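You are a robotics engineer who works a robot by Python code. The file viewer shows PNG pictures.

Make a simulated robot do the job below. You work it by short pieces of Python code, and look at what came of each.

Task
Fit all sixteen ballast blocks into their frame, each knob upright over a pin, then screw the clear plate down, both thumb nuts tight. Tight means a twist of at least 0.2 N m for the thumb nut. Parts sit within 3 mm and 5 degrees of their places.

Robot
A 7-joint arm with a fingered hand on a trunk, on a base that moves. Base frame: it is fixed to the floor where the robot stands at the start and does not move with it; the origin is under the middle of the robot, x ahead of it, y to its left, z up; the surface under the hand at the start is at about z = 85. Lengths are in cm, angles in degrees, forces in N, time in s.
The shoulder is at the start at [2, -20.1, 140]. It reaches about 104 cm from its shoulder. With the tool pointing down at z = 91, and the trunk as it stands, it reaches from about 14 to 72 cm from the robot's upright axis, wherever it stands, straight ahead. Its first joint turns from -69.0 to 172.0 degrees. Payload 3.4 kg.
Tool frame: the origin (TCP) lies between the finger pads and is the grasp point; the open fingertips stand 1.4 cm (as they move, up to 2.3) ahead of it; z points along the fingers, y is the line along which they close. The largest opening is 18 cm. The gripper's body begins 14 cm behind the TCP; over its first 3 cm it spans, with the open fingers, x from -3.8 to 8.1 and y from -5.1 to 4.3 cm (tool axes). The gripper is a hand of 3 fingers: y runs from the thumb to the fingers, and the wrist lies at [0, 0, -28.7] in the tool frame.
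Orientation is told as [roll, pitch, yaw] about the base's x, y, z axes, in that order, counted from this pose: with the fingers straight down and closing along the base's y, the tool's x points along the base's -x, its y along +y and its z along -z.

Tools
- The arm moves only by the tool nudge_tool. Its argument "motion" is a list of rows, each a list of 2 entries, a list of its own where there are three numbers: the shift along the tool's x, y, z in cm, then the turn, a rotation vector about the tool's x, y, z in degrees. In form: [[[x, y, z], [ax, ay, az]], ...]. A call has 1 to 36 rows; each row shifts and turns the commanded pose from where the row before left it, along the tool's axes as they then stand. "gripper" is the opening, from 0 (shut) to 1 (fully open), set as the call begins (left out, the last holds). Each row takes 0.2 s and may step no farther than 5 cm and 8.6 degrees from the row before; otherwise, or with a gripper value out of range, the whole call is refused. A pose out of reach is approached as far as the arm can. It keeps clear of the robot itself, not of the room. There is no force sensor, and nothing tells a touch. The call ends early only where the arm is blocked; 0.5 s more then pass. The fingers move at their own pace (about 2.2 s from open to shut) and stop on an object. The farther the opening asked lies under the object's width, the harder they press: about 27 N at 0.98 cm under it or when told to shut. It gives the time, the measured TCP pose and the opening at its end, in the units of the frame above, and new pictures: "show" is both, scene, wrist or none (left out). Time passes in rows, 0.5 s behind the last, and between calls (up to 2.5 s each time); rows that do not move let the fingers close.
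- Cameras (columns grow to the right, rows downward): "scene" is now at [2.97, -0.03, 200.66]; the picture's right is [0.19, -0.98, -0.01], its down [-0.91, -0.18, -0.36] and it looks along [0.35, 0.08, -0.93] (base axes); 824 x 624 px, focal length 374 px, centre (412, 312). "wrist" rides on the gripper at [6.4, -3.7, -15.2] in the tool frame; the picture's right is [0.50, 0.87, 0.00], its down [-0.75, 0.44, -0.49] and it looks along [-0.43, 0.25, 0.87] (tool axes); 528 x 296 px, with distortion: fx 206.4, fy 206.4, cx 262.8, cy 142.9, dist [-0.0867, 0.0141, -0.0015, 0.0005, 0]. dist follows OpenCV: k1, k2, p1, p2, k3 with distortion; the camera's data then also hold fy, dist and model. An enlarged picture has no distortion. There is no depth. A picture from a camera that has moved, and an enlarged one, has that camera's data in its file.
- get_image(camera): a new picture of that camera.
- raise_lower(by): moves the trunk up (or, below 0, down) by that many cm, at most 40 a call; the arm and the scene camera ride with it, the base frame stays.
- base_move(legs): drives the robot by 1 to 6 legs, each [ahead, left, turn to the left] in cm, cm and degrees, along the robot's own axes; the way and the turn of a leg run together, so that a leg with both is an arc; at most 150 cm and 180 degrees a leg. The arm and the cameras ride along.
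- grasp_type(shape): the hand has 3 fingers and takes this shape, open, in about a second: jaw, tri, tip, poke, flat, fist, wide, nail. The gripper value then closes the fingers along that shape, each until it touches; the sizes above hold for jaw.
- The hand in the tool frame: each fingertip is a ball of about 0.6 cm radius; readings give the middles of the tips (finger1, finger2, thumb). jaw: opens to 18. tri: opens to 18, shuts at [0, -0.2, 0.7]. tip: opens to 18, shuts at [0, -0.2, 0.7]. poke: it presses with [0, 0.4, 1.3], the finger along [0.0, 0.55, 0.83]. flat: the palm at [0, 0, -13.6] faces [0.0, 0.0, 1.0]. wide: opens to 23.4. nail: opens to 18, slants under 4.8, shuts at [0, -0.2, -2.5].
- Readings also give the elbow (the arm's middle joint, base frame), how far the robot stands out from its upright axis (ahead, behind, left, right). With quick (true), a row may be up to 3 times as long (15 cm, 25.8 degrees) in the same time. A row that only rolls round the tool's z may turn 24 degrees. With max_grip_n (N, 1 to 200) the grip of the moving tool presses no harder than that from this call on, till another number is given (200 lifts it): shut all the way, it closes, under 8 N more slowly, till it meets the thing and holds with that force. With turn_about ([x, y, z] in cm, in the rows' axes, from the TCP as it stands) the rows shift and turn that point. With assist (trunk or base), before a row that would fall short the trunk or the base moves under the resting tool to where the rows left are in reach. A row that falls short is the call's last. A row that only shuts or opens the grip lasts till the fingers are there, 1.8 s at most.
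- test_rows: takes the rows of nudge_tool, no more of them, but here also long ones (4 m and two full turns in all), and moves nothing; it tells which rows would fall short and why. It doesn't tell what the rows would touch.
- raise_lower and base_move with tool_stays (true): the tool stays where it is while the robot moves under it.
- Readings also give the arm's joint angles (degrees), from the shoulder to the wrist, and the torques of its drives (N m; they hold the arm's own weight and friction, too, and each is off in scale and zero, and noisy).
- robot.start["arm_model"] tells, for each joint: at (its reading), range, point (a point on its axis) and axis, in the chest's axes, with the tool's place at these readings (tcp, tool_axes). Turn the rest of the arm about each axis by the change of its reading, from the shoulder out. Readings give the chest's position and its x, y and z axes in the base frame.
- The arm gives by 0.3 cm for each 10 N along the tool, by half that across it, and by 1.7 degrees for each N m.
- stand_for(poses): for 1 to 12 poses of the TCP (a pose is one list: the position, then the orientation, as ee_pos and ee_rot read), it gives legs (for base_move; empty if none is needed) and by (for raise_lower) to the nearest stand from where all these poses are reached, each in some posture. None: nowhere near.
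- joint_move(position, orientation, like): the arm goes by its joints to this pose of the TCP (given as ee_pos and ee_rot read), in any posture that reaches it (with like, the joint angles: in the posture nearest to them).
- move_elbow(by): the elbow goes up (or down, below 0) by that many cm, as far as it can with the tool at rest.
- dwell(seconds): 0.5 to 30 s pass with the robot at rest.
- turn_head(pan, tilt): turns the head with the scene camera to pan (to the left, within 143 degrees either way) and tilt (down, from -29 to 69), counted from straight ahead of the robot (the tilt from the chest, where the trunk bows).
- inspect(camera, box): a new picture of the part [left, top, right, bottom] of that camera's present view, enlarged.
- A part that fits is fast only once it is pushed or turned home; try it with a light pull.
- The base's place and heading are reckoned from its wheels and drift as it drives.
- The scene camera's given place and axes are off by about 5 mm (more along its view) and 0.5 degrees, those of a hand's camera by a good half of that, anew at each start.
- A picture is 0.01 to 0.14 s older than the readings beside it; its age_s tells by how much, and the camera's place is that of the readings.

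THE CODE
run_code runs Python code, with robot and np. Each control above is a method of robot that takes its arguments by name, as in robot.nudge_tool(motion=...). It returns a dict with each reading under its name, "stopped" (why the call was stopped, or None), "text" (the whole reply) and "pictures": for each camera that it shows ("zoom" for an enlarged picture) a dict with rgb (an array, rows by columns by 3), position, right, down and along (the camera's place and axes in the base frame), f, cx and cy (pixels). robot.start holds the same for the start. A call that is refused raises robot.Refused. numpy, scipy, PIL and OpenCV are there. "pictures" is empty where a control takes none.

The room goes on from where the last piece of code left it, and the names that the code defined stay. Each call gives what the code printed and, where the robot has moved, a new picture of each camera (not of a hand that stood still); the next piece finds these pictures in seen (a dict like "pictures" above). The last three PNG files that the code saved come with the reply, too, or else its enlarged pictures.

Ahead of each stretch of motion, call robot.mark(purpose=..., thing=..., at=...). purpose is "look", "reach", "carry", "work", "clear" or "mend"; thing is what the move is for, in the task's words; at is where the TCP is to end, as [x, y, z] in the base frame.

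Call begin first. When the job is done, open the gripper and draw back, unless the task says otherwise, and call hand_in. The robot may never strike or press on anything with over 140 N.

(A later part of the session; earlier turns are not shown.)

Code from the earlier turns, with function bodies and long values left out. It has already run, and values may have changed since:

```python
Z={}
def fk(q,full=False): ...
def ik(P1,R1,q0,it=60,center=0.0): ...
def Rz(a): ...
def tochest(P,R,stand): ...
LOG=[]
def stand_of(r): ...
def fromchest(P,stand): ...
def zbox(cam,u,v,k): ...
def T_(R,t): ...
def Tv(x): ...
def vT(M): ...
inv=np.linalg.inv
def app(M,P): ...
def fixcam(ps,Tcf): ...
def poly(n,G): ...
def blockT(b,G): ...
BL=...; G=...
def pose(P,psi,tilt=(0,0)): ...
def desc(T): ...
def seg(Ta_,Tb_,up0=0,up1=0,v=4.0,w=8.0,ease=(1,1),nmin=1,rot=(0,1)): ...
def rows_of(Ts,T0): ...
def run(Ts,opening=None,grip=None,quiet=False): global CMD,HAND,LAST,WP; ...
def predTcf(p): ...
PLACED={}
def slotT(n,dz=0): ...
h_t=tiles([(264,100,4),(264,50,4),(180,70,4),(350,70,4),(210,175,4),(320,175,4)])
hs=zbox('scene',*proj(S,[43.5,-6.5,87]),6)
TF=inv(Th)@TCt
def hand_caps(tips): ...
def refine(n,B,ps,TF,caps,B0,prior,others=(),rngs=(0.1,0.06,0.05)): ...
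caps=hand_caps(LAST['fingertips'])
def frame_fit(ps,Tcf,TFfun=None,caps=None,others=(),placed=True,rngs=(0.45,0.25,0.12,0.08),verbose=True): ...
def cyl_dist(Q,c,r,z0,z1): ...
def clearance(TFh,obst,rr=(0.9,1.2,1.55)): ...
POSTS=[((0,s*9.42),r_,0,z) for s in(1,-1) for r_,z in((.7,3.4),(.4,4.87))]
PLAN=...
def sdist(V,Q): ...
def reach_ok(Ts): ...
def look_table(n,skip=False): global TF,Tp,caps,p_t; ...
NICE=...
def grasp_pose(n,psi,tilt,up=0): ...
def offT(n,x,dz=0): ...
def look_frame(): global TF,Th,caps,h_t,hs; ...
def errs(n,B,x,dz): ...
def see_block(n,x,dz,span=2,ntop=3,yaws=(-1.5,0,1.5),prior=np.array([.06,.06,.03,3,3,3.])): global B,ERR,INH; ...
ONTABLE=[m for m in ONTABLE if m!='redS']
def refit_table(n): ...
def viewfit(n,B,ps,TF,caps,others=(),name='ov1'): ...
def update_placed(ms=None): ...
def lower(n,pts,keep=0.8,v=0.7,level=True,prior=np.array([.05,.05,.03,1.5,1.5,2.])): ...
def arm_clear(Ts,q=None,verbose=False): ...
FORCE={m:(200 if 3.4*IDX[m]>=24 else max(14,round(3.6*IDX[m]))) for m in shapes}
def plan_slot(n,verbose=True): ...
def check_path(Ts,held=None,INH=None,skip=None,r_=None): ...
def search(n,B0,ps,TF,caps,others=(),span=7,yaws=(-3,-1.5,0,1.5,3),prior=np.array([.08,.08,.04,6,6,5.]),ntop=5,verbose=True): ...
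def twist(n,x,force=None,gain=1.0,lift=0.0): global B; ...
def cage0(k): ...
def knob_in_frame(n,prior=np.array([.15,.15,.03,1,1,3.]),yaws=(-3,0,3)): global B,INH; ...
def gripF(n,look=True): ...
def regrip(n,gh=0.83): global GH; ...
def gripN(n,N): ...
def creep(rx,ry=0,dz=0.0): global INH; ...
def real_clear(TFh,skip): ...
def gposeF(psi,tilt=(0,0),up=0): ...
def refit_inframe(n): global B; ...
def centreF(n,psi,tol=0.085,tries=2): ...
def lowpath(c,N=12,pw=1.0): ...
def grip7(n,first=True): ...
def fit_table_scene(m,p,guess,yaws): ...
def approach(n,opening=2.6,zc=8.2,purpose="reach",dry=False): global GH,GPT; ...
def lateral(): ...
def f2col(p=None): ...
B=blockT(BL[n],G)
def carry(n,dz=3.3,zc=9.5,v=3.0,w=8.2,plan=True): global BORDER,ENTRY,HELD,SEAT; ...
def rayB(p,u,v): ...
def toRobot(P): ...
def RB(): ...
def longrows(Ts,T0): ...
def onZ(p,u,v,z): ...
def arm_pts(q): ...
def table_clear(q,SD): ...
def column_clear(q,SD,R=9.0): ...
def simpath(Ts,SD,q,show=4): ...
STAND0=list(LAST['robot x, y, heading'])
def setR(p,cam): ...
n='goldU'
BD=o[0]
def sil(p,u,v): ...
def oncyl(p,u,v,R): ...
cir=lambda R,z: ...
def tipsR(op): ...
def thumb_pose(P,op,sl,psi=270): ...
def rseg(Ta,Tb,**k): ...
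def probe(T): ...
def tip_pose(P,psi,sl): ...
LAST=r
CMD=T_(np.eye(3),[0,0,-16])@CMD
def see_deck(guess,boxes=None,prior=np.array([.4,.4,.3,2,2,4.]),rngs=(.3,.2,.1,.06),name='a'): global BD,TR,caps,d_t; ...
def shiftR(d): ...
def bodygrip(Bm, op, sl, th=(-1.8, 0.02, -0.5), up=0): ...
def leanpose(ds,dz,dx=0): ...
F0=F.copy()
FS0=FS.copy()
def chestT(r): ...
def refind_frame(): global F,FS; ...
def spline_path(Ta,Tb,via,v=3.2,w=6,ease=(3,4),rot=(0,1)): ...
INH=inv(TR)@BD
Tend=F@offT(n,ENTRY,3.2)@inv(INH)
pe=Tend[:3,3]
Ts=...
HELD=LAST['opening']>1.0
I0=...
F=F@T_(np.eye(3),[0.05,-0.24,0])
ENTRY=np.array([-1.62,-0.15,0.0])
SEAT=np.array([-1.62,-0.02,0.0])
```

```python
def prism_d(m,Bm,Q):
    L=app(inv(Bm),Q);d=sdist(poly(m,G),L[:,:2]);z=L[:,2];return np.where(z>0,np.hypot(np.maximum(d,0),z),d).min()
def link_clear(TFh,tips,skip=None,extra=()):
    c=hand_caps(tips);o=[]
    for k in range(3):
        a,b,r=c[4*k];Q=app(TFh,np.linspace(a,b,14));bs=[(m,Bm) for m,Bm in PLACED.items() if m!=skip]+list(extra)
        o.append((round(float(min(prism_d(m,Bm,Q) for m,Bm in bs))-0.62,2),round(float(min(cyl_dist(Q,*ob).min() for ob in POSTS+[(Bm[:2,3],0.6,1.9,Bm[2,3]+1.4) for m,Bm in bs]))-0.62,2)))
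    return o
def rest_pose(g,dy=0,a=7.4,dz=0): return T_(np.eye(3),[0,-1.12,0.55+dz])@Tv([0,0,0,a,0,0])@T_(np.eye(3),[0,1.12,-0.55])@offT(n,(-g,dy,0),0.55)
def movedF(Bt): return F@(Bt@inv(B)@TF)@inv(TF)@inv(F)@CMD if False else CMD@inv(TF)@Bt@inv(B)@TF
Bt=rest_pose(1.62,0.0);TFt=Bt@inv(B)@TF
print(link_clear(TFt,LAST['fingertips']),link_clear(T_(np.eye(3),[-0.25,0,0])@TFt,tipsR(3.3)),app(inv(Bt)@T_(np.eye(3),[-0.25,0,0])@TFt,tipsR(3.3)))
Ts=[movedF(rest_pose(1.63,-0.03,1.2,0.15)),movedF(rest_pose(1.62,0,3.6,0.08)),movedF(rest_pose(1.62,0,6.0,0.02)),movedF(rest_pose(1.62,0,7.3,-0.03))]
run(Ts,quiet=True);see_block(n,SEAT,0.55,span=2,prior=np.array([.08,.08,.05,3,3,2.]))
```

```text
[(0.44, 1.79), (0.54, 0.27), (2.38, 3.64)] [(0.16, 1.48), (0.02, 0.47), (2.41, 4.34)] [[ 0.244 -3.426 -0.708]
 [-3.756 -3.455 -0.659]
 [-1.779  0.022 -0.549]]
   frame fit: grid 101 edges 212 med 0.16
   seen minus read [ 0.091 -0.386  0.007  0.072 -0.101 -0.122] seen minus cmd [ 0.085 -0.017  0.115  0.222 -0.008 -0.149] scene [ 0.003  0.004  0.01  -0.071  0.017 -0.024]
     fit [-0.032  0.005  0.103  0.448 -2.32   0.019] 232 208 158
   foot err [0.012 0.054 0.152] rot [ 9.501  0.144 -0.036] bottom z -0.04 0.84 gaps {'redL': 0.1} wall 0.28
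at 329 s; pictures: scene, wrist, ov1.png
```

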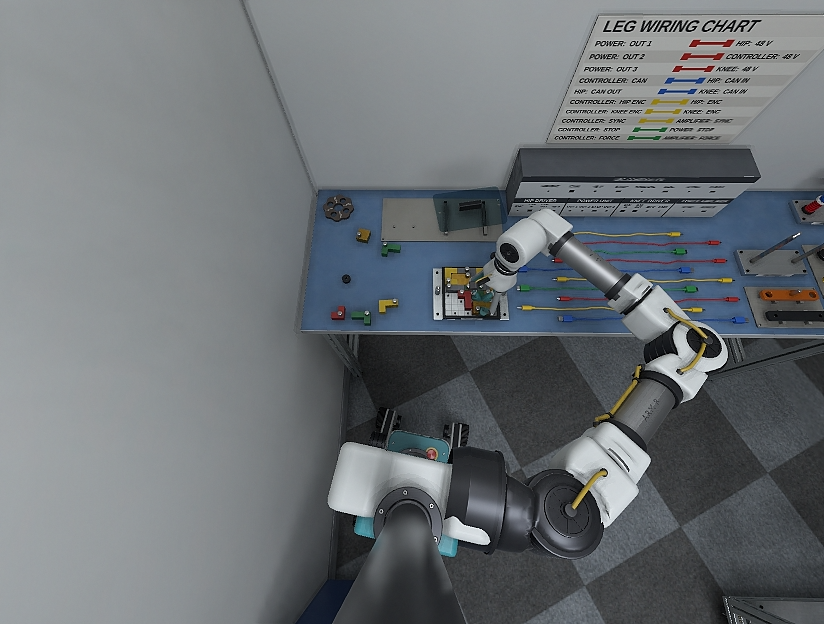

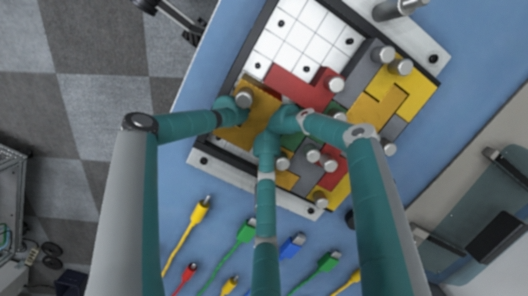

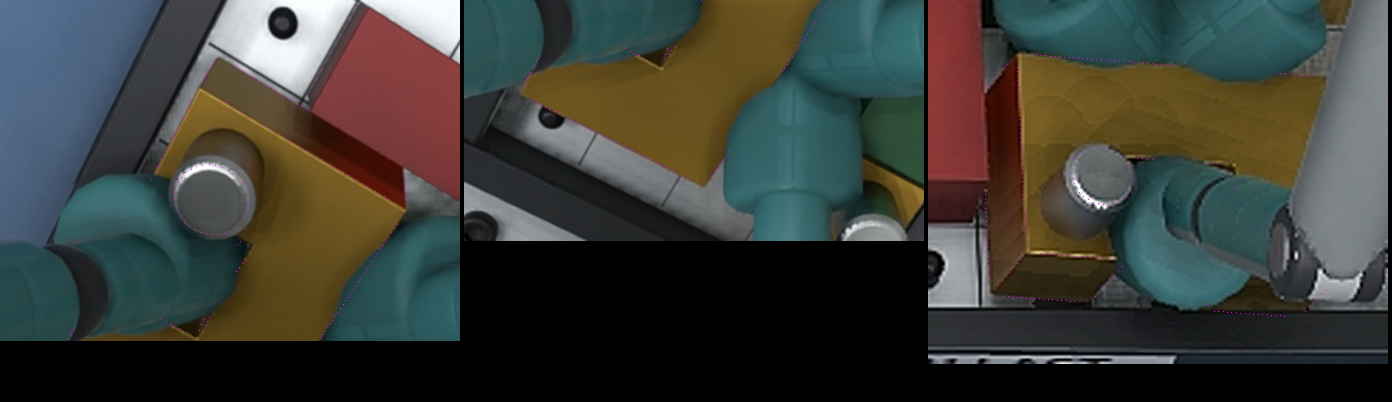

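```python
def wall_d(Q):
    m=np.abs(Q[:,:2]).max(1);d=np.maximum(np.maximum(7.24-m,m-8.01),0);return np.hypot(d,np.maximum(Q[:,2]-1.02,0)).min()
def all_clear(TFh,tips,Bu):
    c=hand_caps(tips);o=[]
    for k in range(3):
        a,b,r=c[4*k];Q=app(TFh,np.linspace(a,b,12));bs=list(PLACED.items());L=app(inv(Bu),Q)
        du=prism_d(n,Bu,Q if k<2 else Q[2:]);dk=cyl_dist(L,np.zeros(2),0.6,0,1.4).min()
        o+=[min(min(prism_d(m,Bm,Q) for m,Bm in bs if np.linalg.norm(Bm[:2,3]-[-3,-3])<7),min(cyl_dist(Q,Bm[:2,3],0.6,1.9,3.36).min() for m,Bm in bs),du,dk,wall_d(Q))-0.62]
    return np.round(o,2)
B_rest=B.copy();T_rel=T_(np.eye(3),[-0.25,0,0])@TF;tp=tipsR(3.3);th0=app(T_rel,tp[2]);print(desc(T_rel),th0,app(inv(B),th0),all_clear(T_rel,tp,B))
def thumbF(P,psi,tilt):
    T=pose([0,0,0],psi,tilt);T[:3,3]=np.array(P)-T[:3,:3]@tp[2];return T
d0=desc(T_rel);P1=np.array([th0[0],th0[1],1.68])
for lean in (28,33,38):
    for roll in (0,-6):
        for yaw in (0,-8,-15):
            d1=np.array([d0[3]+yaw,roll,-lean]);w=[]
            for u in (.15,.3,.45,.6,.8,1):
                o=d0[3:]+(d1-d0[3:])*np.array([max(0,(u-.5)*2),max(0,(u-.3)/.7),u]);w.append(all_clear(thumbF(th0+(P1-th0)*u,o[0],o[1:]),tp,B))
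            w2=[all_clear(thumbF(P1+[0.35+s,0,0],d1[0],d1[1:]),tp,T_(np.eye(3),[s,0,0])@B) for s in (0.4,0.9,1.3,1.7)]
            print(lean,roll,yaw,np.min(w,0),np.min(w2,0))
```

```text
[ -3.786  -2.898   2.388 270.442   6.465   1.921] [-6.118 -2.841  1.768] [-1.772  0.012 -0.58 ] [0.16 0.02 0.27]
28 0 0 [0.01 0.17 0.26] [ 0.33 -0.67  0.24]
28 0 -8 [0.07 0.17 0.17] [ 0.62 -0.4   0.12]
28 0 -15 [0.07 0.17 0.09] [0.72 0.06 0.01]
28 -6 0 [-0.04  0.17  0.19] [ 0.25 -0.47  0.15]
28 -6 -8 [0.08 0.17 0.1 ] [ 0.55 -0.44  0.02]
28 -6 -15 [0.08 0.17 0.02] [ 0.75  0.03 -0.09]
33 0 0 [0.02 0.17 0.27] [ 0.41 -0.4   0.25]
33 0 -8 [0.04 0.17 0.2 ] [ 0.71 -0.32  0.15]
33 0 -15 [0.04 0.17 0.12] [0.92 0.13 0.05]
33 -6 0 [0.   0.17 0.22] [ 0.28 -0.21  0.18]
33 -6 -8 [0.05 0.17 0.13] [ 0.61 -0.23  0.07]
33 -6 -15 [0.05 0.17 0.05] [ 0.84  0.12 -0.04]
38 0 0 [0.03 0.17 0.28] [ 0.55 -0.16  0.27]
38 0 -8 [0.03 0.17 0.22] [ 0.84 -0.13  0.17]
38 0 -15 [0.03 0.17 0.14] [1.05 0.23 0.08]
38 -6 0 [0.01 0.17 0.24] [0.38 0.03 0.2 ]
38 -6 -8 [0.02 0.17 0.16] [0.71 0.02 0.11]
38 -6 -15 [0.02 0.17 0.08] [0.95 0.28 0.  ]
at 329 s; pictures: none, as the robot has not moved
```

```python
def toCMD(TFt): return CMD@inv(TF)@TFt
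Tl=thumbF(P1,d0[3]-14,(1,-36));Ts=seg(toCMD(T_rel),toCMD(Tl),v=2,w=7);print(reach_ok([toCMD(T_rel)]+Ts+[toCMD(T_(np.eye(3),[2.2,0,0])@Tl)]),arm_clear(Ts))
robot.mark(purpose="clear",thing="gold U ballast block",at=[float(x) for x in toCMD(T_rel)[:3,3]])
run([CMD,toCMD(T_rel)],opening=3.3);HELD=False
def see_free(prior=np.array([.15,.15,.1,4,4,3.]),guess=None,span=2):
    global B
    look_frame();oth=[(m,Bm) for m,Bm in PLACED.items() if m!=n];ps=h_t[:3]+h_t[3:4]+h_t[5:6]+[hs]
    B=search(n,B if guess is None else guess,ps,TF,caps,oth,span=span,ntop=3,yaws=(-2,0,2),prior=prior);errs(n,B,np.zeros(3),0);viewfit(n,B,[h_t[0],h_t[1],hs],TF,caps,oth);print('   tips in block',app(inv(B)@TF,LAST['fingertips']))
see_free()
```

```text
True (np.float64(48.0), np.float64(31.7), array([  76.,   55.,  -88.,  132., -136.,   74.,  -94.]))
t 330.9 open 3.42 cmd [ 39.73   -9.14   88.086 270.656   6.483   2.069] hand-cmd [ 0.027  0.286  0.126  0.034  0.024 -0.107]
   q [81.6, 42.0, -86.2, 96.8, -92.5, 84.5, -136.9] tq [19.36, 1.38, 8.73, 1.66, 0.85, -0.35, 0.03] tips [[1.91, 1.14, 0.66], [-2.18, 1.16, 0.67], [0.0, -2.24, 0.69]] trunk 19.8
   frame fit: grid 108 edges 221 med 0.17
   seen minus read [ 0.043 -0.299  0.015  0.095 -0.033 -0.104] seen minus cmd [ 0.072 -0.017  0.141  0.114  0.028 -0.237] scene [ 0.011 -0.007  0.022 -0.081 -0.009 -0.043]
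     fit [ 0.009  0.015  0.031  0.034 -0.165 -0.199] 380 350 334
   foot err [-1.625  0.043  0.735] rot [ 9.666  0.194 -0.232] bottom z -0.02 0.88 gaps {'redL': 0.09} wall 0.25
   tips in block [[ 0.159 -3.431 -0.75 ]
 [-3.925 -3.484 -0.535]
 [-1.772 -0.068 -0.576]]
at 331 s; pictures: scene, wrist, ov1.png
```

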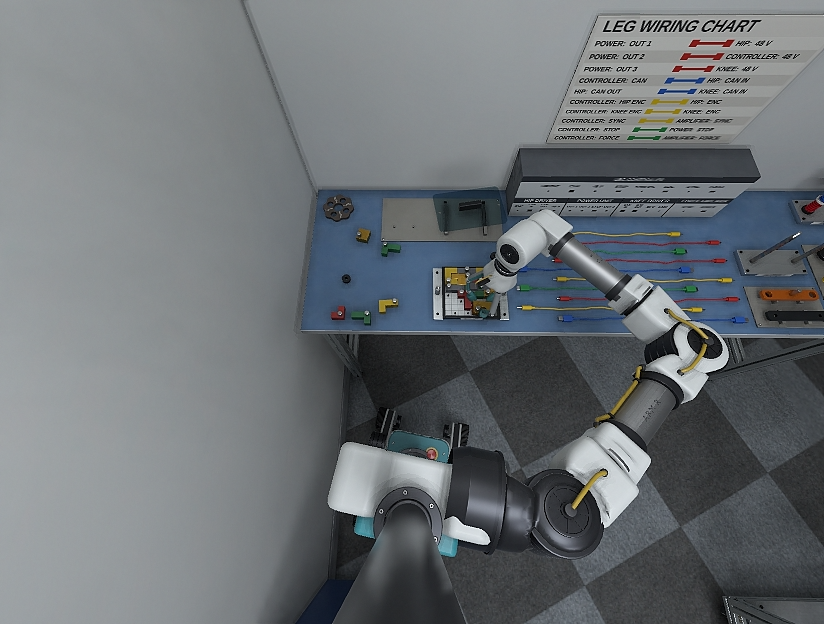

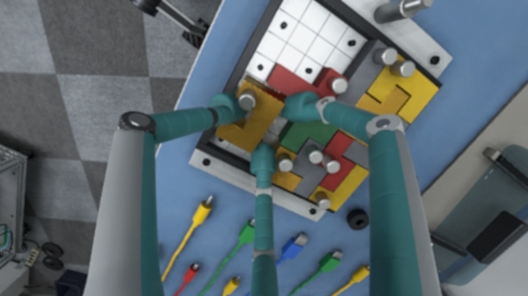

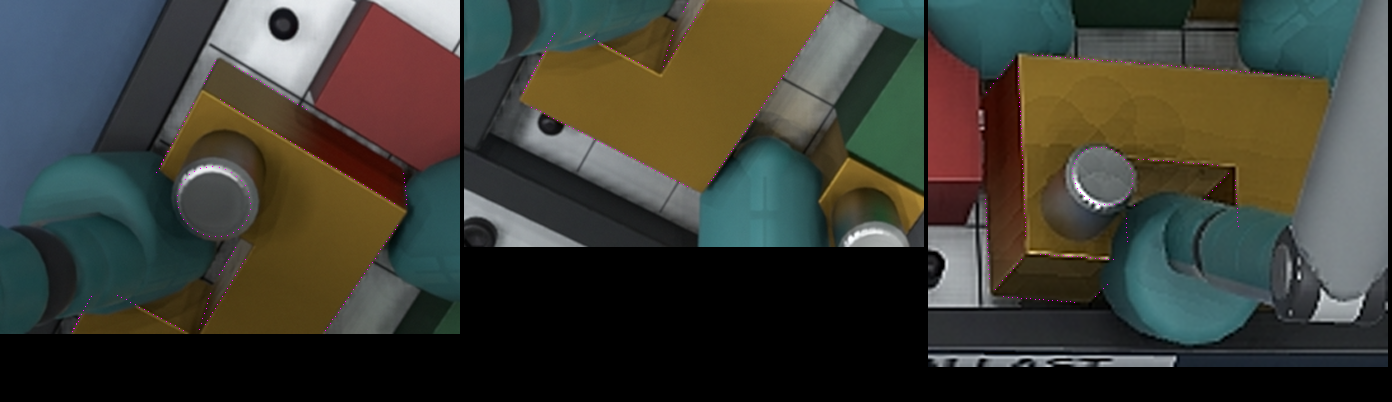

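```python
tp=np.array([[2.0,1.15,.68],[-2.05,1.16,.68],[0,-2.28,.69]]);th0=app(TF,tp[2]);d0=desc(TF);P1=np.array([th0[0]+0.05,th0[1]-0.03,1.7]);d1=np.array([d0[3]-14,1,-36]);Ts=[];w=[]
for u in (.06,.19,.36,.54,.72,.87,.96,1):
    o=d0[3:]+(d1-d0[3:])*np.array([max(0,(u-.45)/.55),max(0,(u-.3)/.7),u]);Tq=thumbF(th0+(P1-th0)*u,o[0],o[1:]);Ts.append(toCMD(Tq));w.append(all_clear(Tq,tp,B))
print(np.min(w,0),[round(np.linalg.norm(r[1]),1) for r in rows_of(Ts,CMD)]);assert reach_ok(Ts)
robot.mark(purpose="work",thing="gold U ballast block",at=[float(x) for x in Ts[-1][:3,3]+[2,0,0]])
run(Ts);see_free()
```

```text
[0.09 0.12 0.16] [np.float64(2.3), np.float64(4.9), np.float64(6.4), np.float64(7.2), np.float64(8.0), np.float64(6.7), np.float64(4.0), np.float64(1.8)]
t 332.9 open 3.39 cmd [ 38.876  -9.676  89.227 256.668   1.202 -35.794] hand-cmd [0.018 0.337 0.128 0.059 0.169 0.014]
   q [77.7, 53.5, -86.5, 132.5, -135.6, 76.4, -94.2] tq [14.6, 1.48, 7.79, 2.09, 0.19, -0.21, 0.13] tips [[2.05, 1.01, 0.71], [-1.94, 1.18, 0.66], [0.0, -2.24, 0.69]] trunk 19.8
   frame fit: grid 45 edges 189 med 0.06
   seen minus read [-0.047 -0.346  0.08   0.1   -0.053 -0.113] seen minus cmd [-0.027 -0.012  0.207  0.157  0.149 -0.133] scene [-0.002  0.004  0.043 -0.071  0.067  0.015]
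     fit [-0.003  0.01  -0.008 -0.388 -0.033  0.085] 372 350 339
   foot err [-1.621  0.043  0.727] rot [ 9.698 -0.2   -0.18 ] bottom z -0.03 0.88 gaps {'redL': 0.09} wall 0.25
   tips in block [[-0.245 -2.971  1.329]
 [-4.186 -2.349  1.518]
 [-1.804 -0.013 -0.565]]
at 333 s; pictures: scene, wrist, ov1.png
```

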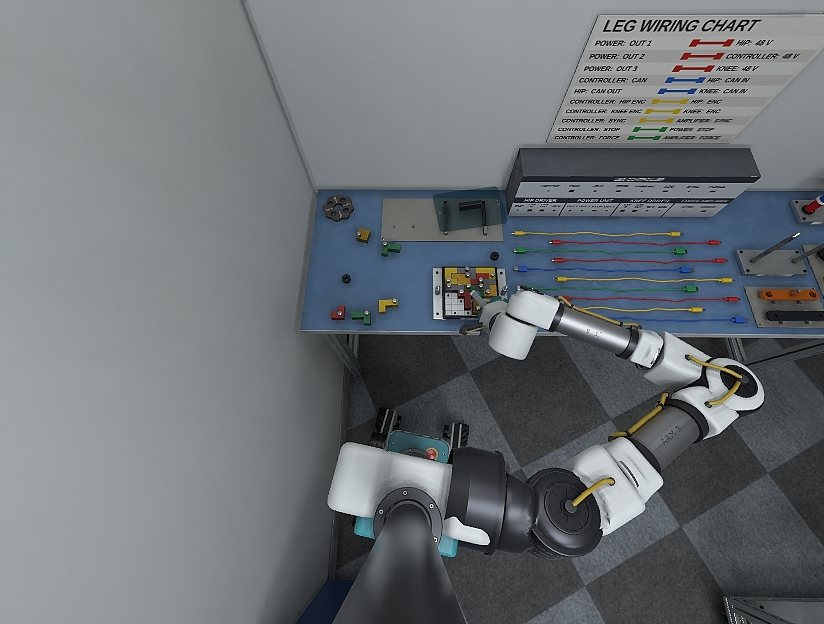

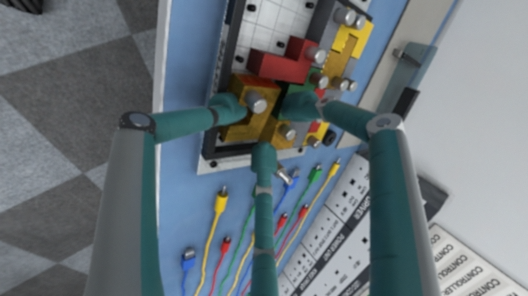

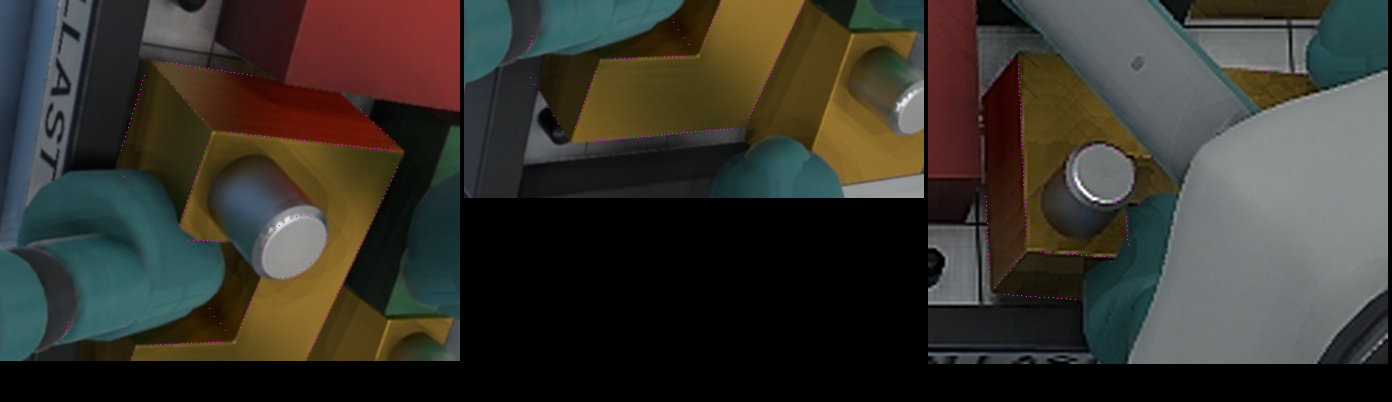

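```python
def shiftF(d): return F@T_(np.eye(3),d)@inv(F)@CMD
Ts=[shiftF(d) for d in [(0.2,0,-0.05),(0.55,-0.02,-0.1),(0.95,-0.04,-0.12),(1.3,-0.06,-0.12),(1.5,-0.07,-0.12)]]
run(Ts);see_free(guess=T_(np.eye(3),[1.1,-0.05,0])@B,prior=np.array([.25,.15,.1,4,4,4.]))
```

```text
t 334.4 open 3.35 cmd [ 40.376  -9.735  89.108 256.668   1.202 -35.794] hand-cmd [-0.03   0.274  0.294  0.297  0.165  0.07 ]
   q [77.9, 52.6, -86.4, 129.9, -135.0, 75.3, -95.7] tq [16.52, 2.48, 8.56, 1.0, 0.16, -0.3, 0.05] tips [[2.05, 1.01, 0.71], [-1.94, 1.18, 0.66], [0.0, -2.24, 0.69]] trunk 19.8
   frame fit: grid 48 edges 200 med 0.08
   seen minus read [ 0.006 -0.285 -0.053 -0.104 -0.078 -0.106] seen minus cmd [-0.022 -0.014  0.24   0.191  0.12  -0.071] scene [ 0.003 -0.001  0.028 -0.085  0.05   0.008]
     fit [ 0.034  0.029 -0.005  0.676  0.422 -0.117] 368 342 328
   foot err [-0.573  0.013  0.725] rot [ 9.278  0.485 -0.241] bottom z -0.02 0.87 gaps {'redL': 0.12} wall 1.3
   tips in block [[-0.316 -3.39   1.286]
 [-4.259 -2.775  1.442]
 [-1.869 -0.456 -0.65 ]]
at 334 s; pictures: scene, wrist, ov1.png
```

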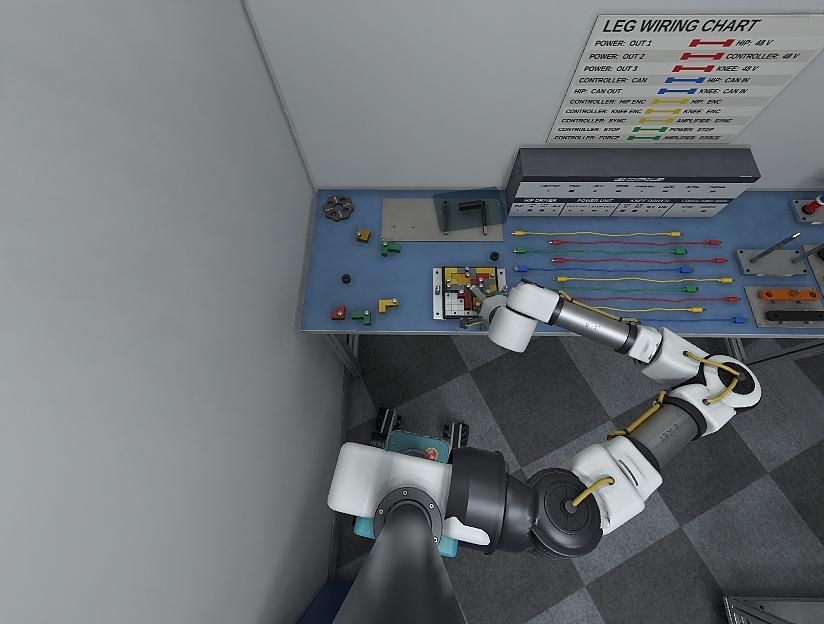

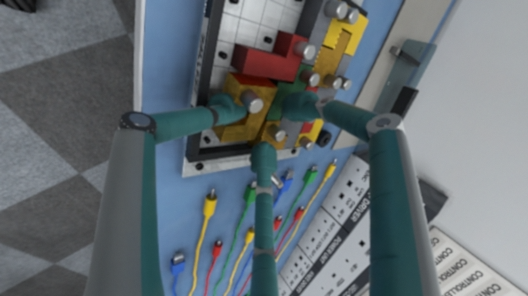

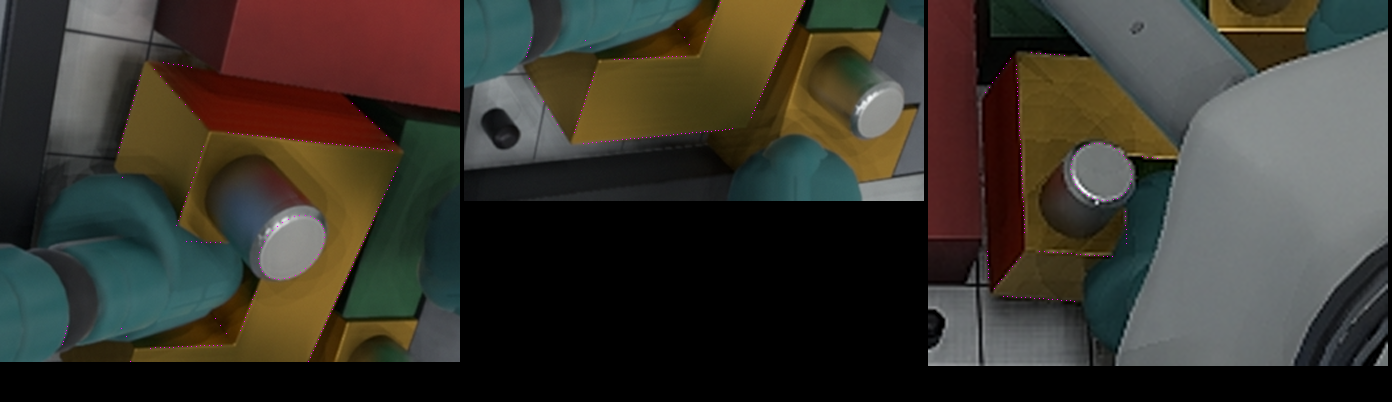

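```python
Ts=[shiftF(d) for d in [(0.2,-0.015,-0.02),(0.42,-0.03,-0.05),(0.6,-0.04,-0.08)]]
run(Ts);look_frame();oth=list(PLACED.items());ps=h_t[:4]+h_t[5:6]+[hs];out=[]
for Bg in (slotT(n),T_(np.eye(3),[0.55,0,0])@B,rest_pose(0,0,5,-0.15)):
    o=refine(n,Bg,ps,TF,caps,Bg,np.array([.2,.2,.2,4,4,3.]),oth,rngs=(.2,.1,.06,.05));out.append(o);print(o[1:3])
B=max(out,key=lambda o:o[2])[0];errs(n,B,np.zeros(3),0);viewfit(n,B,[h_t[0],h_t[1],hs],TF,caps,oth)
```

```text
t 335.4 open 3.38 cmd [ 40.977  -9.77   89.029 256.668   1.202 -35.794] hand-cmd [0.177 0.245 0.162 0.    0.071 0.019]
   q [77.8, 52.3, -86.3, 128.7, -134.9, 74.8, -96.3] tq [15.83, 1.77, 8.64, 1.07, 0.03, -0.39, 0.04] tips [[2.05, 1.01, 0.71], [-1.94, 1.18, 0.66], [0.0, -2.26, 0.67]] trunk 19.8
   frame fit: grid 50 edges 188 med 0.09
   seen minus read [-0.16  -0.289  0.013  0.156 -0.014 -0.039] seen minus cmd [ 0.018 -0.048  0.174  0.154  0.09  -0.055] scene [ 0.001 -0.004  0.011 -0.091  0.016  0.001]
(287, np.int64(260))
(228, np.int64(130))
(294, np.int64(266))
   foot err [ 0.091 -0.049  0.009] rot [0.206 0.139 0.829] bottom z -0.01 0.01 gaps {'greenZ': -0.08, 'goldV': -0.01, 'redL': 0.15} wall 1.83
at 335 s; pictures: scene, wrist, ov1.png
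```

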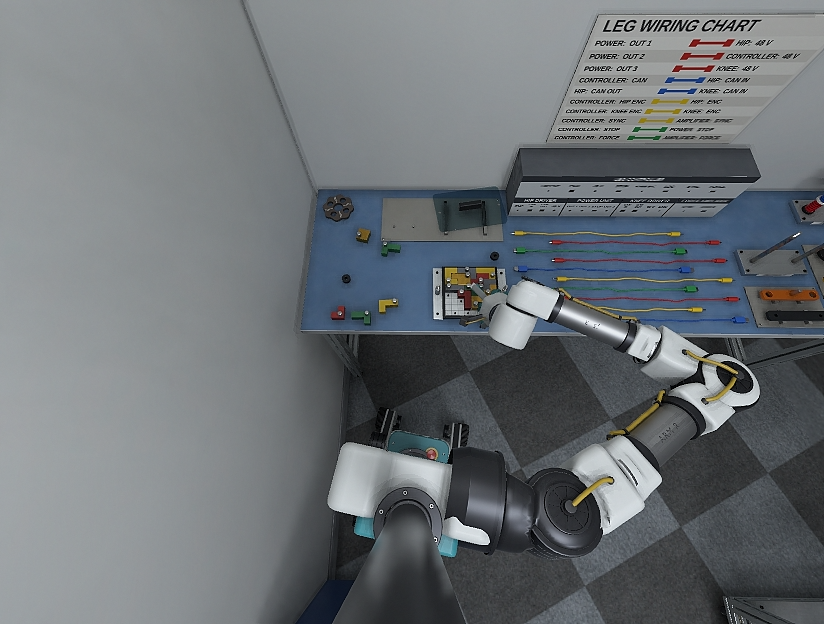

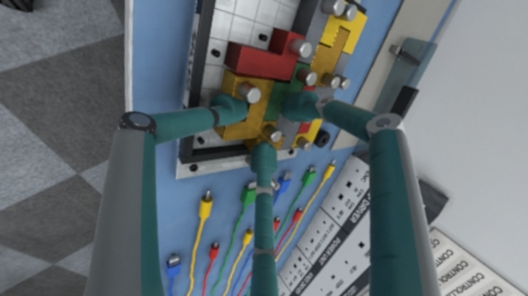

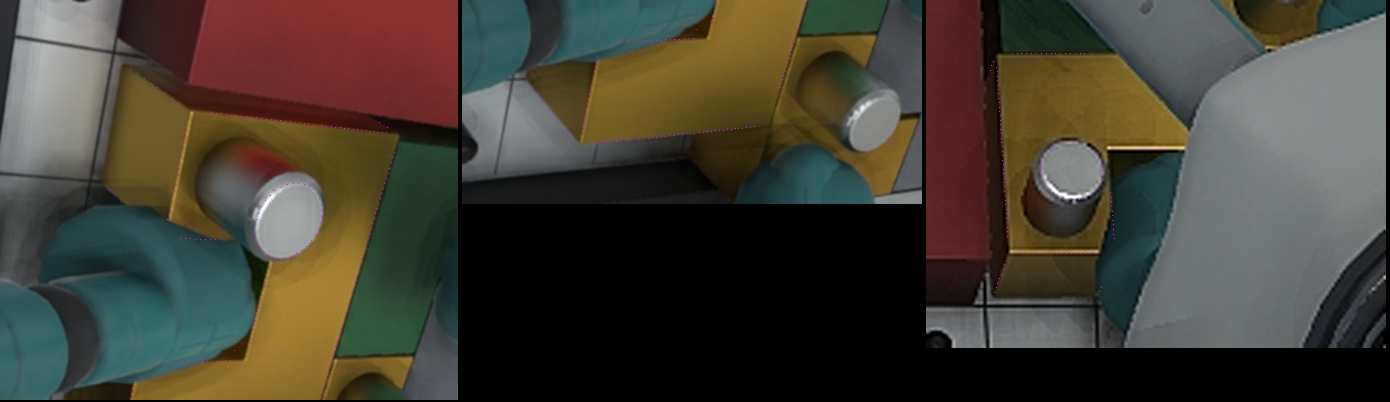

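```python
PLACED[n]=B.copy();HELD=False;update_placed()
robot.mark(purpose="clear",thing="gold U ballast block",at=[float(x) for x in shiftF((-0.8,0,3.2))[:3,3]])
Ts=[shiftF(d) for d in [(-0.25,0,0.1),(-0.5,0,0.8),(-0.7,0,2.0),(-0.8,0,3.2)]];run(Ts,quiet=True)
robot.mark(purpose="reach",thing=NICE['greenL1']+" ballast block",at=[float(x) for x in app(F,[*BL['greenL1'][:2],2.7])])
r=robot.raise_lower(by=16);LAST=r;LOG.append(r);CMD=T_(np.eye(3),[0,0,16])@CMD;print(r['ee_pos'],desc(CMD),r['chest position'],r['chest axes'],r['trunk travel left (down, up)'],r['stopped'],r['joint angles'])
want=F@inv(F0)@T_(Rz(STAND0[2]),[*STAND0[:2],0]);rel=inv(RB())@want;print(rel[:2,3],np.degrees(np.arctan2(rel[1,0],rel[0,0])),r['stands out'])
```

```text
greenZ [-0.007 -0.08   0.668] 213 181
    yelL1 [0.062 0.026 0.452] 290 267
    redS [ 0.118 -0.069  0.237] 184 135
    greyS [ 0.04  -0.158 -0.282] 155 109
    goldV [ 0.096 -0.064 -0.193] 173 148
    yelP [-0.065 -0.01   0.153] 275 250
    greyL [-0.01   0.045  0.542] 193 172
    yelU [ 0.005  0.062 -0.22 ] 253 238
    greyI [ 0.025 -0.027 -0.158] 200 154
    redL [-0.006  0.095 -0.574] 293 262
    goldU [ 0.099 -0.054  0.749] 256 228
[40.24, -9.52, 108.36] [ 40.174  -9.777 108.228 256.668   1.202 -35.794] [-7.28, 9.35, 139.71] [[0.9837, -0.1797, -0.0034], [0.1797, 0.9837, 0.0042], [0.0025, -0.0048, 1.0]] [-50.4, 3.8] None [69.6, 52.5, -74.6, 129.1, -132.0, 80.0, -102.0]
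[18.564  2.274] 14.699778704236062 [52.9, 27.8, 25.7, 56.8]
at 339 s; pictures: scene, wrist
```

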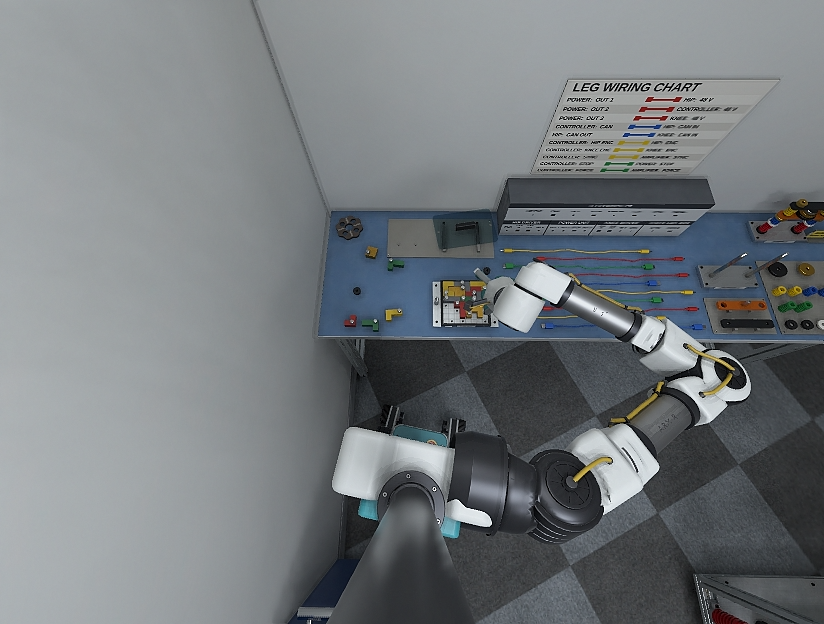

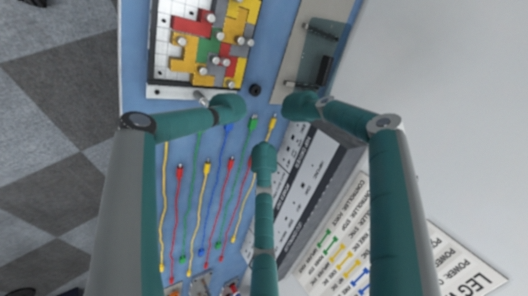

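```python
WP=robot.get_image(camera='wrist')['pictures']['wrist'];T0=predTcf(WP)
tl=[zbox('wrist',200,45,3),zbox('wrist',325,50,3),zbox('wrist',255,88,6)];far=T_(np.eye(3),[0,0,300])@pose([0,0,0],0)
Tq=frame_fit(tl[:1],T0,lambda T:far,hand_caps(tipsR(2)),list(PLACED.items()),rngs=(0.8,0.5,0.25,0.15));fixcam(tl,Tq);Z['f_w']=tl;print(vT(inv(T0)@Tq))
CMDr=inv(RB())@CMD
r=robot.base_move(legs=[[18.75,0,14.7]]);LAST=r;LOG.append(r);CMD=RB()@CMDr;print(r['stopped'],r['robot x, y, heading'],r['ee_pos'],desc(CMD),r['chest position'])
pf=refind_frame();WP=robot.get_image(camera='wrist')['pictures']['wrist']
```

```text
frame fit: grid 52 edges 126 med 0.21
[-0.069  0.322 -0.148 -0.672  0.969 -0.104]
None [10.9, 8.82, 4.3] [61.97, 2.45, 108.28] [ 62.119   1.952 108.228 271.268  10.185 -34.335] [11.18, 8.43, 139.76]
   frame fit: grid 91 edges 268 med 0.08
FS [-0.183  0.197 -0.087 -0.124 -0.035 -0.046] F [-0.183  0.202 -0.09  -0.123 -0.034 -0.047]
at 341 s; pictures: scene, wrist, a.png
```

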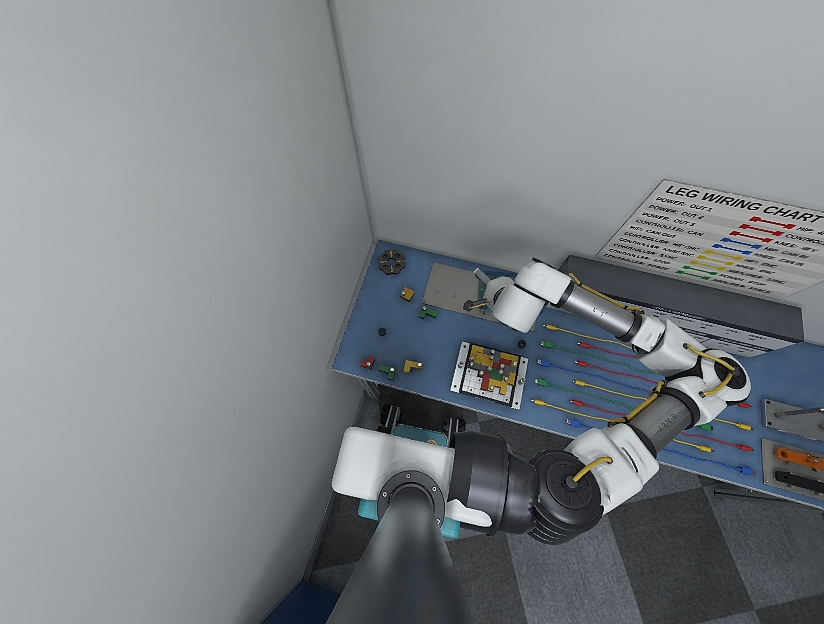

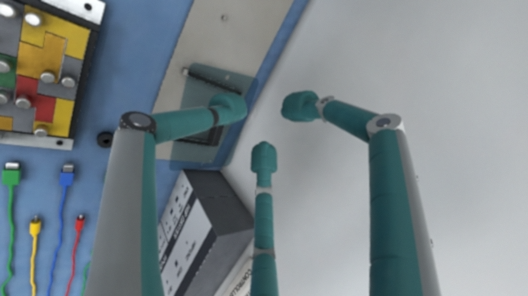

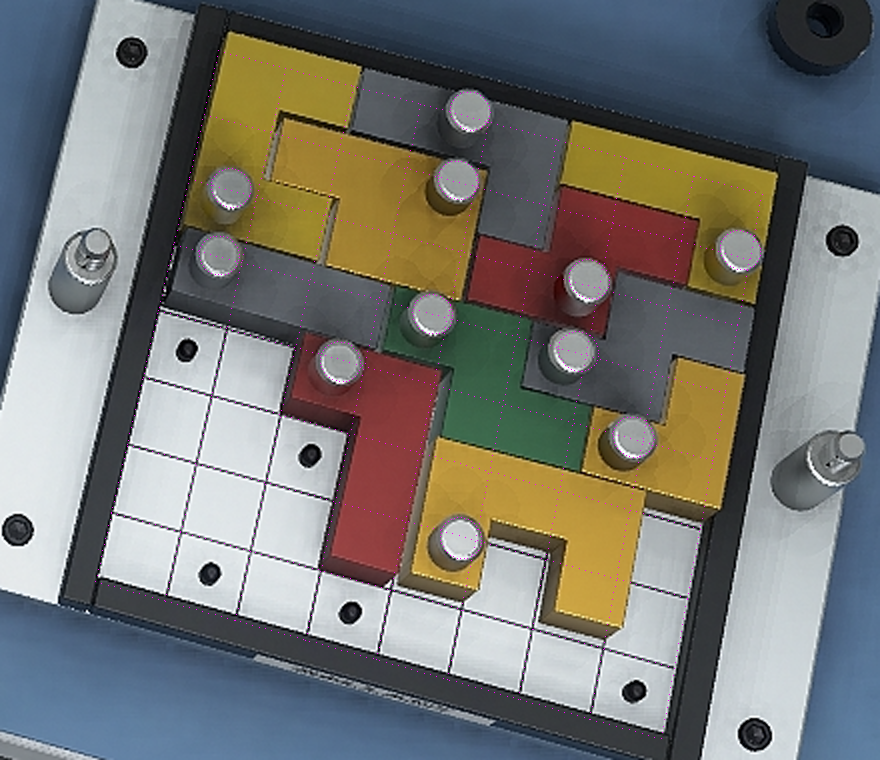

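```python
F=F0@Tv([-0.183,0.2,0,0,0,-0.046]);FS=FS0@Tv([-0.183,0.2,0,0,0,-0.046]);TF=inv(F)@CMD
ORDER=['greenZ','yelL1','redS','greyS','goldV','yelP','greyL','yelU','greyI','redL','goldU','yelL2','greenL1','redV','greenL2','goldO']
def com_az(m,yaw):
    V=poly(m,G);x,y=V.T;x2,y2=np.roll(x,-1),np.roll(y,-1);c=x*y2-x2*y;C=np.array([((x+x2)*c).sum(),((y+y2)*c).sum()])/(3*c.sum());return (np.degrees(np.arctan2(C[1],C[0]))+yaw)%360,np.linalg.norm(C)
def lean_away(az,a): t=np.radians(az+180);return (round(-a*np.sin(t),2),round(a*np.cos(t),2))
n='yelL2';az,dc=com_az(n,BL[n][2]);print(az,dc,ONTABLE)
SEAT,ENTRY,BORDER=plan_slot(n)
GPT=np.array([0.02,-0.15,0.71]);GH=0.84
for psi in (202,207,212):
    tl_=lean_away(az,8);Ig=inv(grasp_pose(n,psi,tl_))@blockT(BL[n],G);Ip=inv(grasp_pose(n,psi,lean_away(az,12.5)))@blockT(BL[n],G);Tq=offT(n,SEAT)@inv(Ip)
    Ts=seg(CMD,F@grasp_pose(n,psi,tl_),v=3,w=7)+seg(F@grasp_pose(n,psi,tl_),F@Tq,v=3,w=7)
    obst=POSTS+[(Bm[:2,3],0.6,1.9,3.35) for m,Bm in PLACED.items()]
    print(psi,desc(Tq),arm_clear(Ts),np.round(clearance(Tq,obst),2),link_clear(Tq,tipsR(2.2)))
```

```text
105.76279406046767 2.2993083006667643 ['goldO', 'greenL1', 'redV', 'greenL2', 'yelL2']
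   seat [-0.    -0.025  0.   ] ({'redL': 0.06, 'goldU': 0.05}, 0.09) entry [-0.25  -0.075  0.5  ] ({'redL': 0.31, 'goldU': 0.09}, -0.17)
202 [ -6.355   1.171   3.458  17.37  -12.265  -2.418] (np.float64(27.1), np.float64(24.6), array([  18.,   41.,  -51.,  131., -146.,  115.,  139.])) [ 0.22 -0.56] [(2.13, 3.11), (0.1, 2.11), (0.7, 0.16)]
207 [ -6.368   1.169   3.458  22.37  -12.265  -2.418] (np.float64(27.1), np.float64(24.6), array([  18.,   41.,  -51.,  132., -146.,  115.,  134.])) [ 0.11 -0.75] [(2.17, 3.06), (0.13, 2.23), (0.64, 0.03)]
212 [ -6.38    1.165   3.458  27.37  -12.265  -2.418] (np.float64(27.1), np.float64(24.6), array([  18.,   41.,  -51.,  132., -146.,  115.,  129.])) [ 0.01 -0.93] [(2.21, 3.01), (0.17, 2.34), (0.6, -0.09)]
at 341 s; pictures: none, as the robot has not moved
```

```python
for psi in (190,196,202):
    tl_=lean_away(az,8);Tg=F@grasp_pose(n,psi,tl_);Ip=inv(grasp_pose(n,psi,lean_away(az,13)))@blockT(BL[n],G);Tq=offT(n,SEAT)@inv(Ip)
    a=desc(Tg);b=desc(F@Tq);Ts=seg(CMD,Tg,up1=5,v=8,w=25,ease=(0,0))+[pose(d[:3]+[0,0,5*(0<u<1)],d[3],d[4:]) for u in np.linspace(0,1,11)[1:] for d in [a+(b-a)*u]]
    print(psi,desc(Tq),np.round(clearance(Tq,obst),2),link_clear(Tq,tipsR(2.2)),robot.test_rows(motion=longrows(Ts,CMD))['text'].split('\n')[0])
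```

```text
190 [ -6.324   1.179   3.456   5.37  -12.754  -2.509] [ 0.53 -0.11] [(1.97, 3.18), (0.05, 1.79), (0.88, 0.52)] every row is in reach
196 [ -6.34    1.179   3.456  11.37  -12.754  -2.509] [ 0.37 -0.34] [(2.05, 3.15), (0.06, 1.95), (0.79, 0.34)] every row is in reach
202 [ -6.356   1.177   3.455  17.37  -12.754  -2.509] [ 0.23 -0.56] [(2.13, 3.11), (0.09, 2.11), (0.71, 0.17)] every row is in reach
at 341 s; pictures: scene, wrist
```

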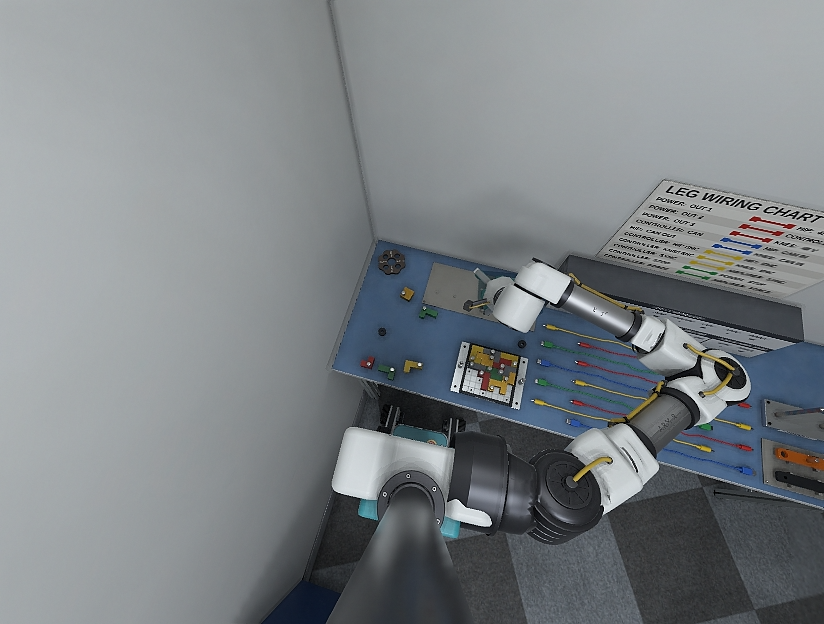

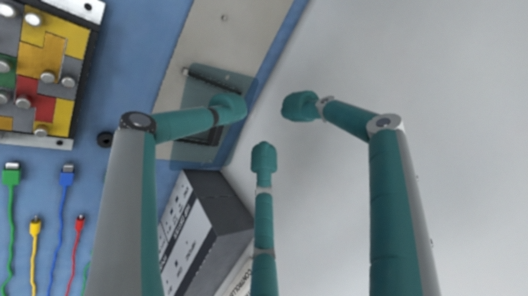

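```python
PLAN[n]=(197,lean_away(az,8));FORCE[n]=200;GH=0.84;GPT=np.array([0.02,-0.15,0.71])
Ts=seg(CMD,F@grasp_pose(n,*PLAN[n],1.15),up1=9,v=3.8,w=8.0);c,w=check_path(Ts,skip=n);print(arm_clear(Ts));assert c>0.5 and w>1 and reach_ok(Ts)
robot.mark(purpose="reach",thing=NICE[n]+" ballast block",at=[float(x) for x in (F@grasp_pose(n,*PLAN[n]))[:3,3]])
run(Ts,opening=2.6);look_table(n);refit_table(n)
```

```text
path: 13 rows; clearance block 9.00  fingers 4.88 greenL2@12 left wall 22.1 back wall 15.8
(np.float64(27.0), np.float64(24.6), array([  40.,   28.,  -70.,  115., -129.,   93.,  -27.]))
t 344.3 open 2.61 cmd [ 40.099  15.104  89.634 197.188   7.69    2.167] hand-cmd [-0.083  0.304  0.05   0.307 -0.028 -0.112]
   q [40.3, 26.8, -70.7, 115.3, -129.6, 93.9, -26.2] tq [14.08, 0.67, 7.13, 5.66, 0.77, -0.31, 0.05] tips [[1.61, 1.02, 0.71], [-1.71, 0.88, 0.7], [-0.07, -2.11, 0.68]] trunk 3.9
n 338 med 0.19 inl 0.92
   seen minus read [-0.042 -0.135 -0.041 -0.018 -0.012 -0.01 ] seen minus cmd [-0.128  0.167  0.009  0.275 -0.054 -0.166]
   block vs map [ 0.012 -0.004  0.     0.002  0.004  0.195] (182, np.int64(140))
at 344 s; pictures: scene, wrist, ov2.png
```

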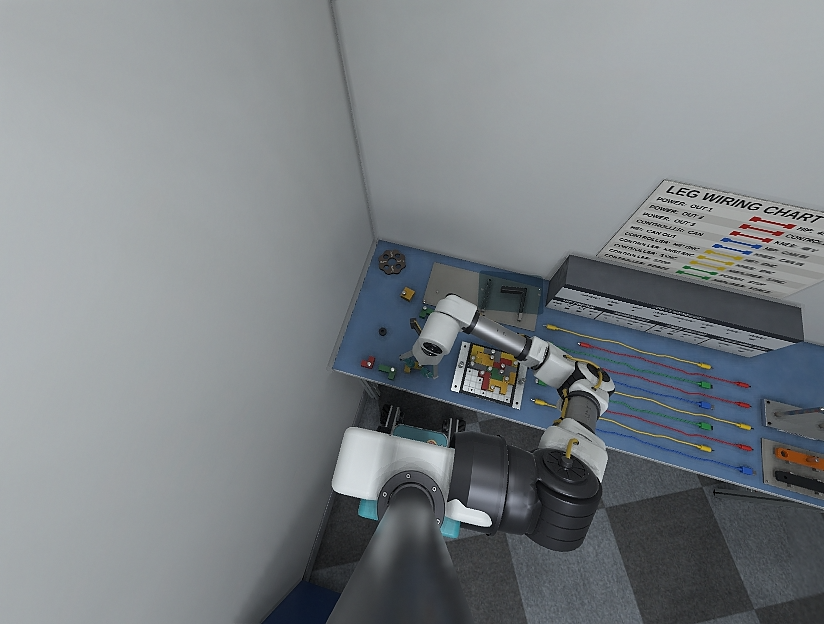

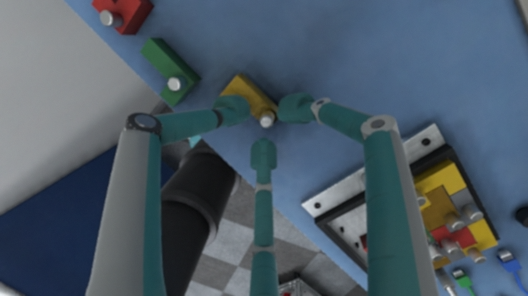

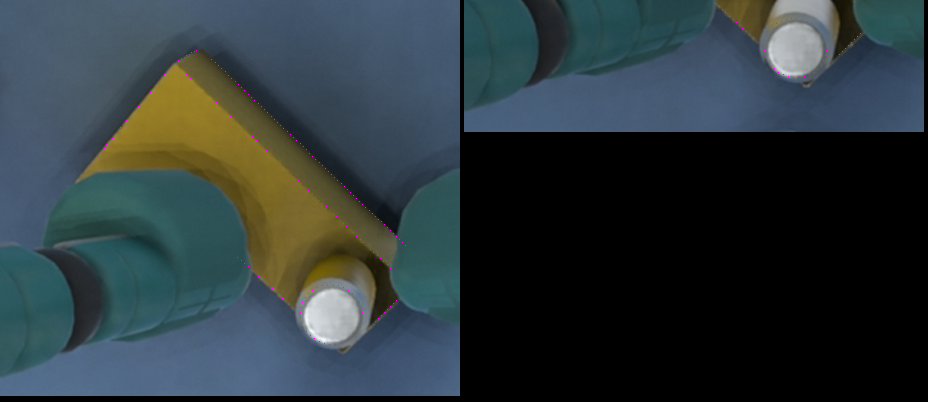

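```python
print(LAST['elbow']);SD=stand_of(LAST);Ip=inv(grasp_pose(n,197,lean_away(az,13)))@blockT(BL[n],G);Tq=F@offT(n,SEAT)@inv(Ip)
for q0 in ([40,27,-70,115,-130,94,-26],[55,33,-88,115,-122,85,-26],[70,36,-105,115,-113,75,-26],[85,36,-122,115,-104,65,-26]):
    q,e,pts=ik(*tochest(CMD[:3,3],CMD[:3,:3],SD),q0);el=fromchest(fk(q,True)[2][3],SD);print(np.round(q),np.round(el),arm_clear(seg(CMD,Tq,v=3,w=7),q))
```

```text
[39.02, -23.66, 113.22]
[  40.   28.  -70.  115. -129.   93.  -27.] [ 39. -24. 113.] (np.float64(27.2), np.float64(28.2), array([  19.,   41.,  -52.,  131., -146.,  115.,  145.]))
[  53.   29.  -85.  115. -122.   83.  -20.] [ 44. -24. 119.] (np.float64(27.3), np.float64(26.8), array([  19.,   41.,  -52.,  131., -146.,  115.,  145.]))
[  67.   28. -100.  114. -116.   72.  -13.] [ 48. -23. 126.] (np.float64(26.9), np.float64(23.9), array([  39.,   46.,  -75.,  130., -135.,  105.,  159.]))
[  80.   23. -114.  113. -110.   60.   -7.] [ 51. -20. 132.] (np.float64(26.2), np.float64(21.7), array([  57.,   45.,  -95.,  129., -128.,   96.,  169.]))
at 344 s; pictures: none, as the robot has not moved
```

```python
r=robot.move_elbow(by=12);LAST=r;LOG.append(r);print(r['stopped'],r['elbow'],r['joint angles'],r['ee_pos'],desc(CMD))
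WP=robot.get_image(camera='wrist')['pictures']['wrist'];look_table(n);refit_table(n)
ok=grip7(n);print(ok,lateral(),f2col())
```

```text
None [47.23, -22.56, 124.01] [64.9, 26.6, -97.6, 113.9, -117.1, 75.1, -12.7] [39.82, 15.32, 89.6] [ 40.099  15.104  89.634 197.188   7.69    2.167]
n 331 med 0.2 inl 0.94
   seen minus read [ 0.146 -0.099  0.049  0.045  0.017  0.021] seen minus cmd [-0.142  0.198  0.022  0.304 -0.057 -0.026]
   block vs map [ 0.003 -0.003  0.     0.002  0.003 -0.009] (181, np.int64(142))
   knob in tool [0.107 0.25  1.838]
n 352 med 0.22 inl 0.89
   seen minus read [ 0.133 -0.081  0.068  0.021  0.014  0.016] seen minus cmd [-0.102  0.289 -0.008  0.146 -0.034  0.11 ]
   block vs map [ 0.    -0.005  0.     0.004  0.001 -0.053] (197, np.int64(155))
   knob in tool [0.033 0.012 0.666]
n 345 med 0.18 inl 0.9
   seen minus read [ 0.033 -0.158 -0.066  0.013 -0.001  0.013] seen minus cmd [-0.167  0.259  0.033  0.15  -0.038  0.025]
   block vs map [-0.001 -0.004  0.     0.004  0.    -0.069] (190, np.int64(149))
   knob in tool [ 0.091 -0.118  0.742]
n 352 med 0.21 inl 0.87
   seen minus read [ 0.089 -0.038  0.02  -0.006  0.041  0.024] seen minus cmd [-0.135  0.256  0.096  0.162 -0.121  0.058]
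   block vs map [ 0.001 -0.005  0.     0.004  0.     0.01 ] (199, np.int64(152))
   knob in tool [ 0.005 -0.144  0.78 ]
   7 N: open 0.96 [[0.91, 0.52, 0.7], [-0.97, 0.52, 0.7], [0.06, -0.91, 0.66]]
n 193 med 0.17 inl 0.93
   seen minus read [ 0.089 -0.021  0.014  0.04  -0.005  0.02 ] seen minus cmd [-0.131  0.291  0.09   0.206 -0.171  0.044]
   wide fit 145 137
   moved by grip [ 0.036 -0.187  0.019  0.62  -0.123 -0.143] grip point in tool [-0.016  0.083  0.723] cage 130.08
   cage0 [129. 117. 114.] tips over top [0.804 0.811 1.029]
False [ 0.   -0.03 -0.06] 263.0
at 350 s; pictures: scene, wrist, ov2.png, ov1.png
```

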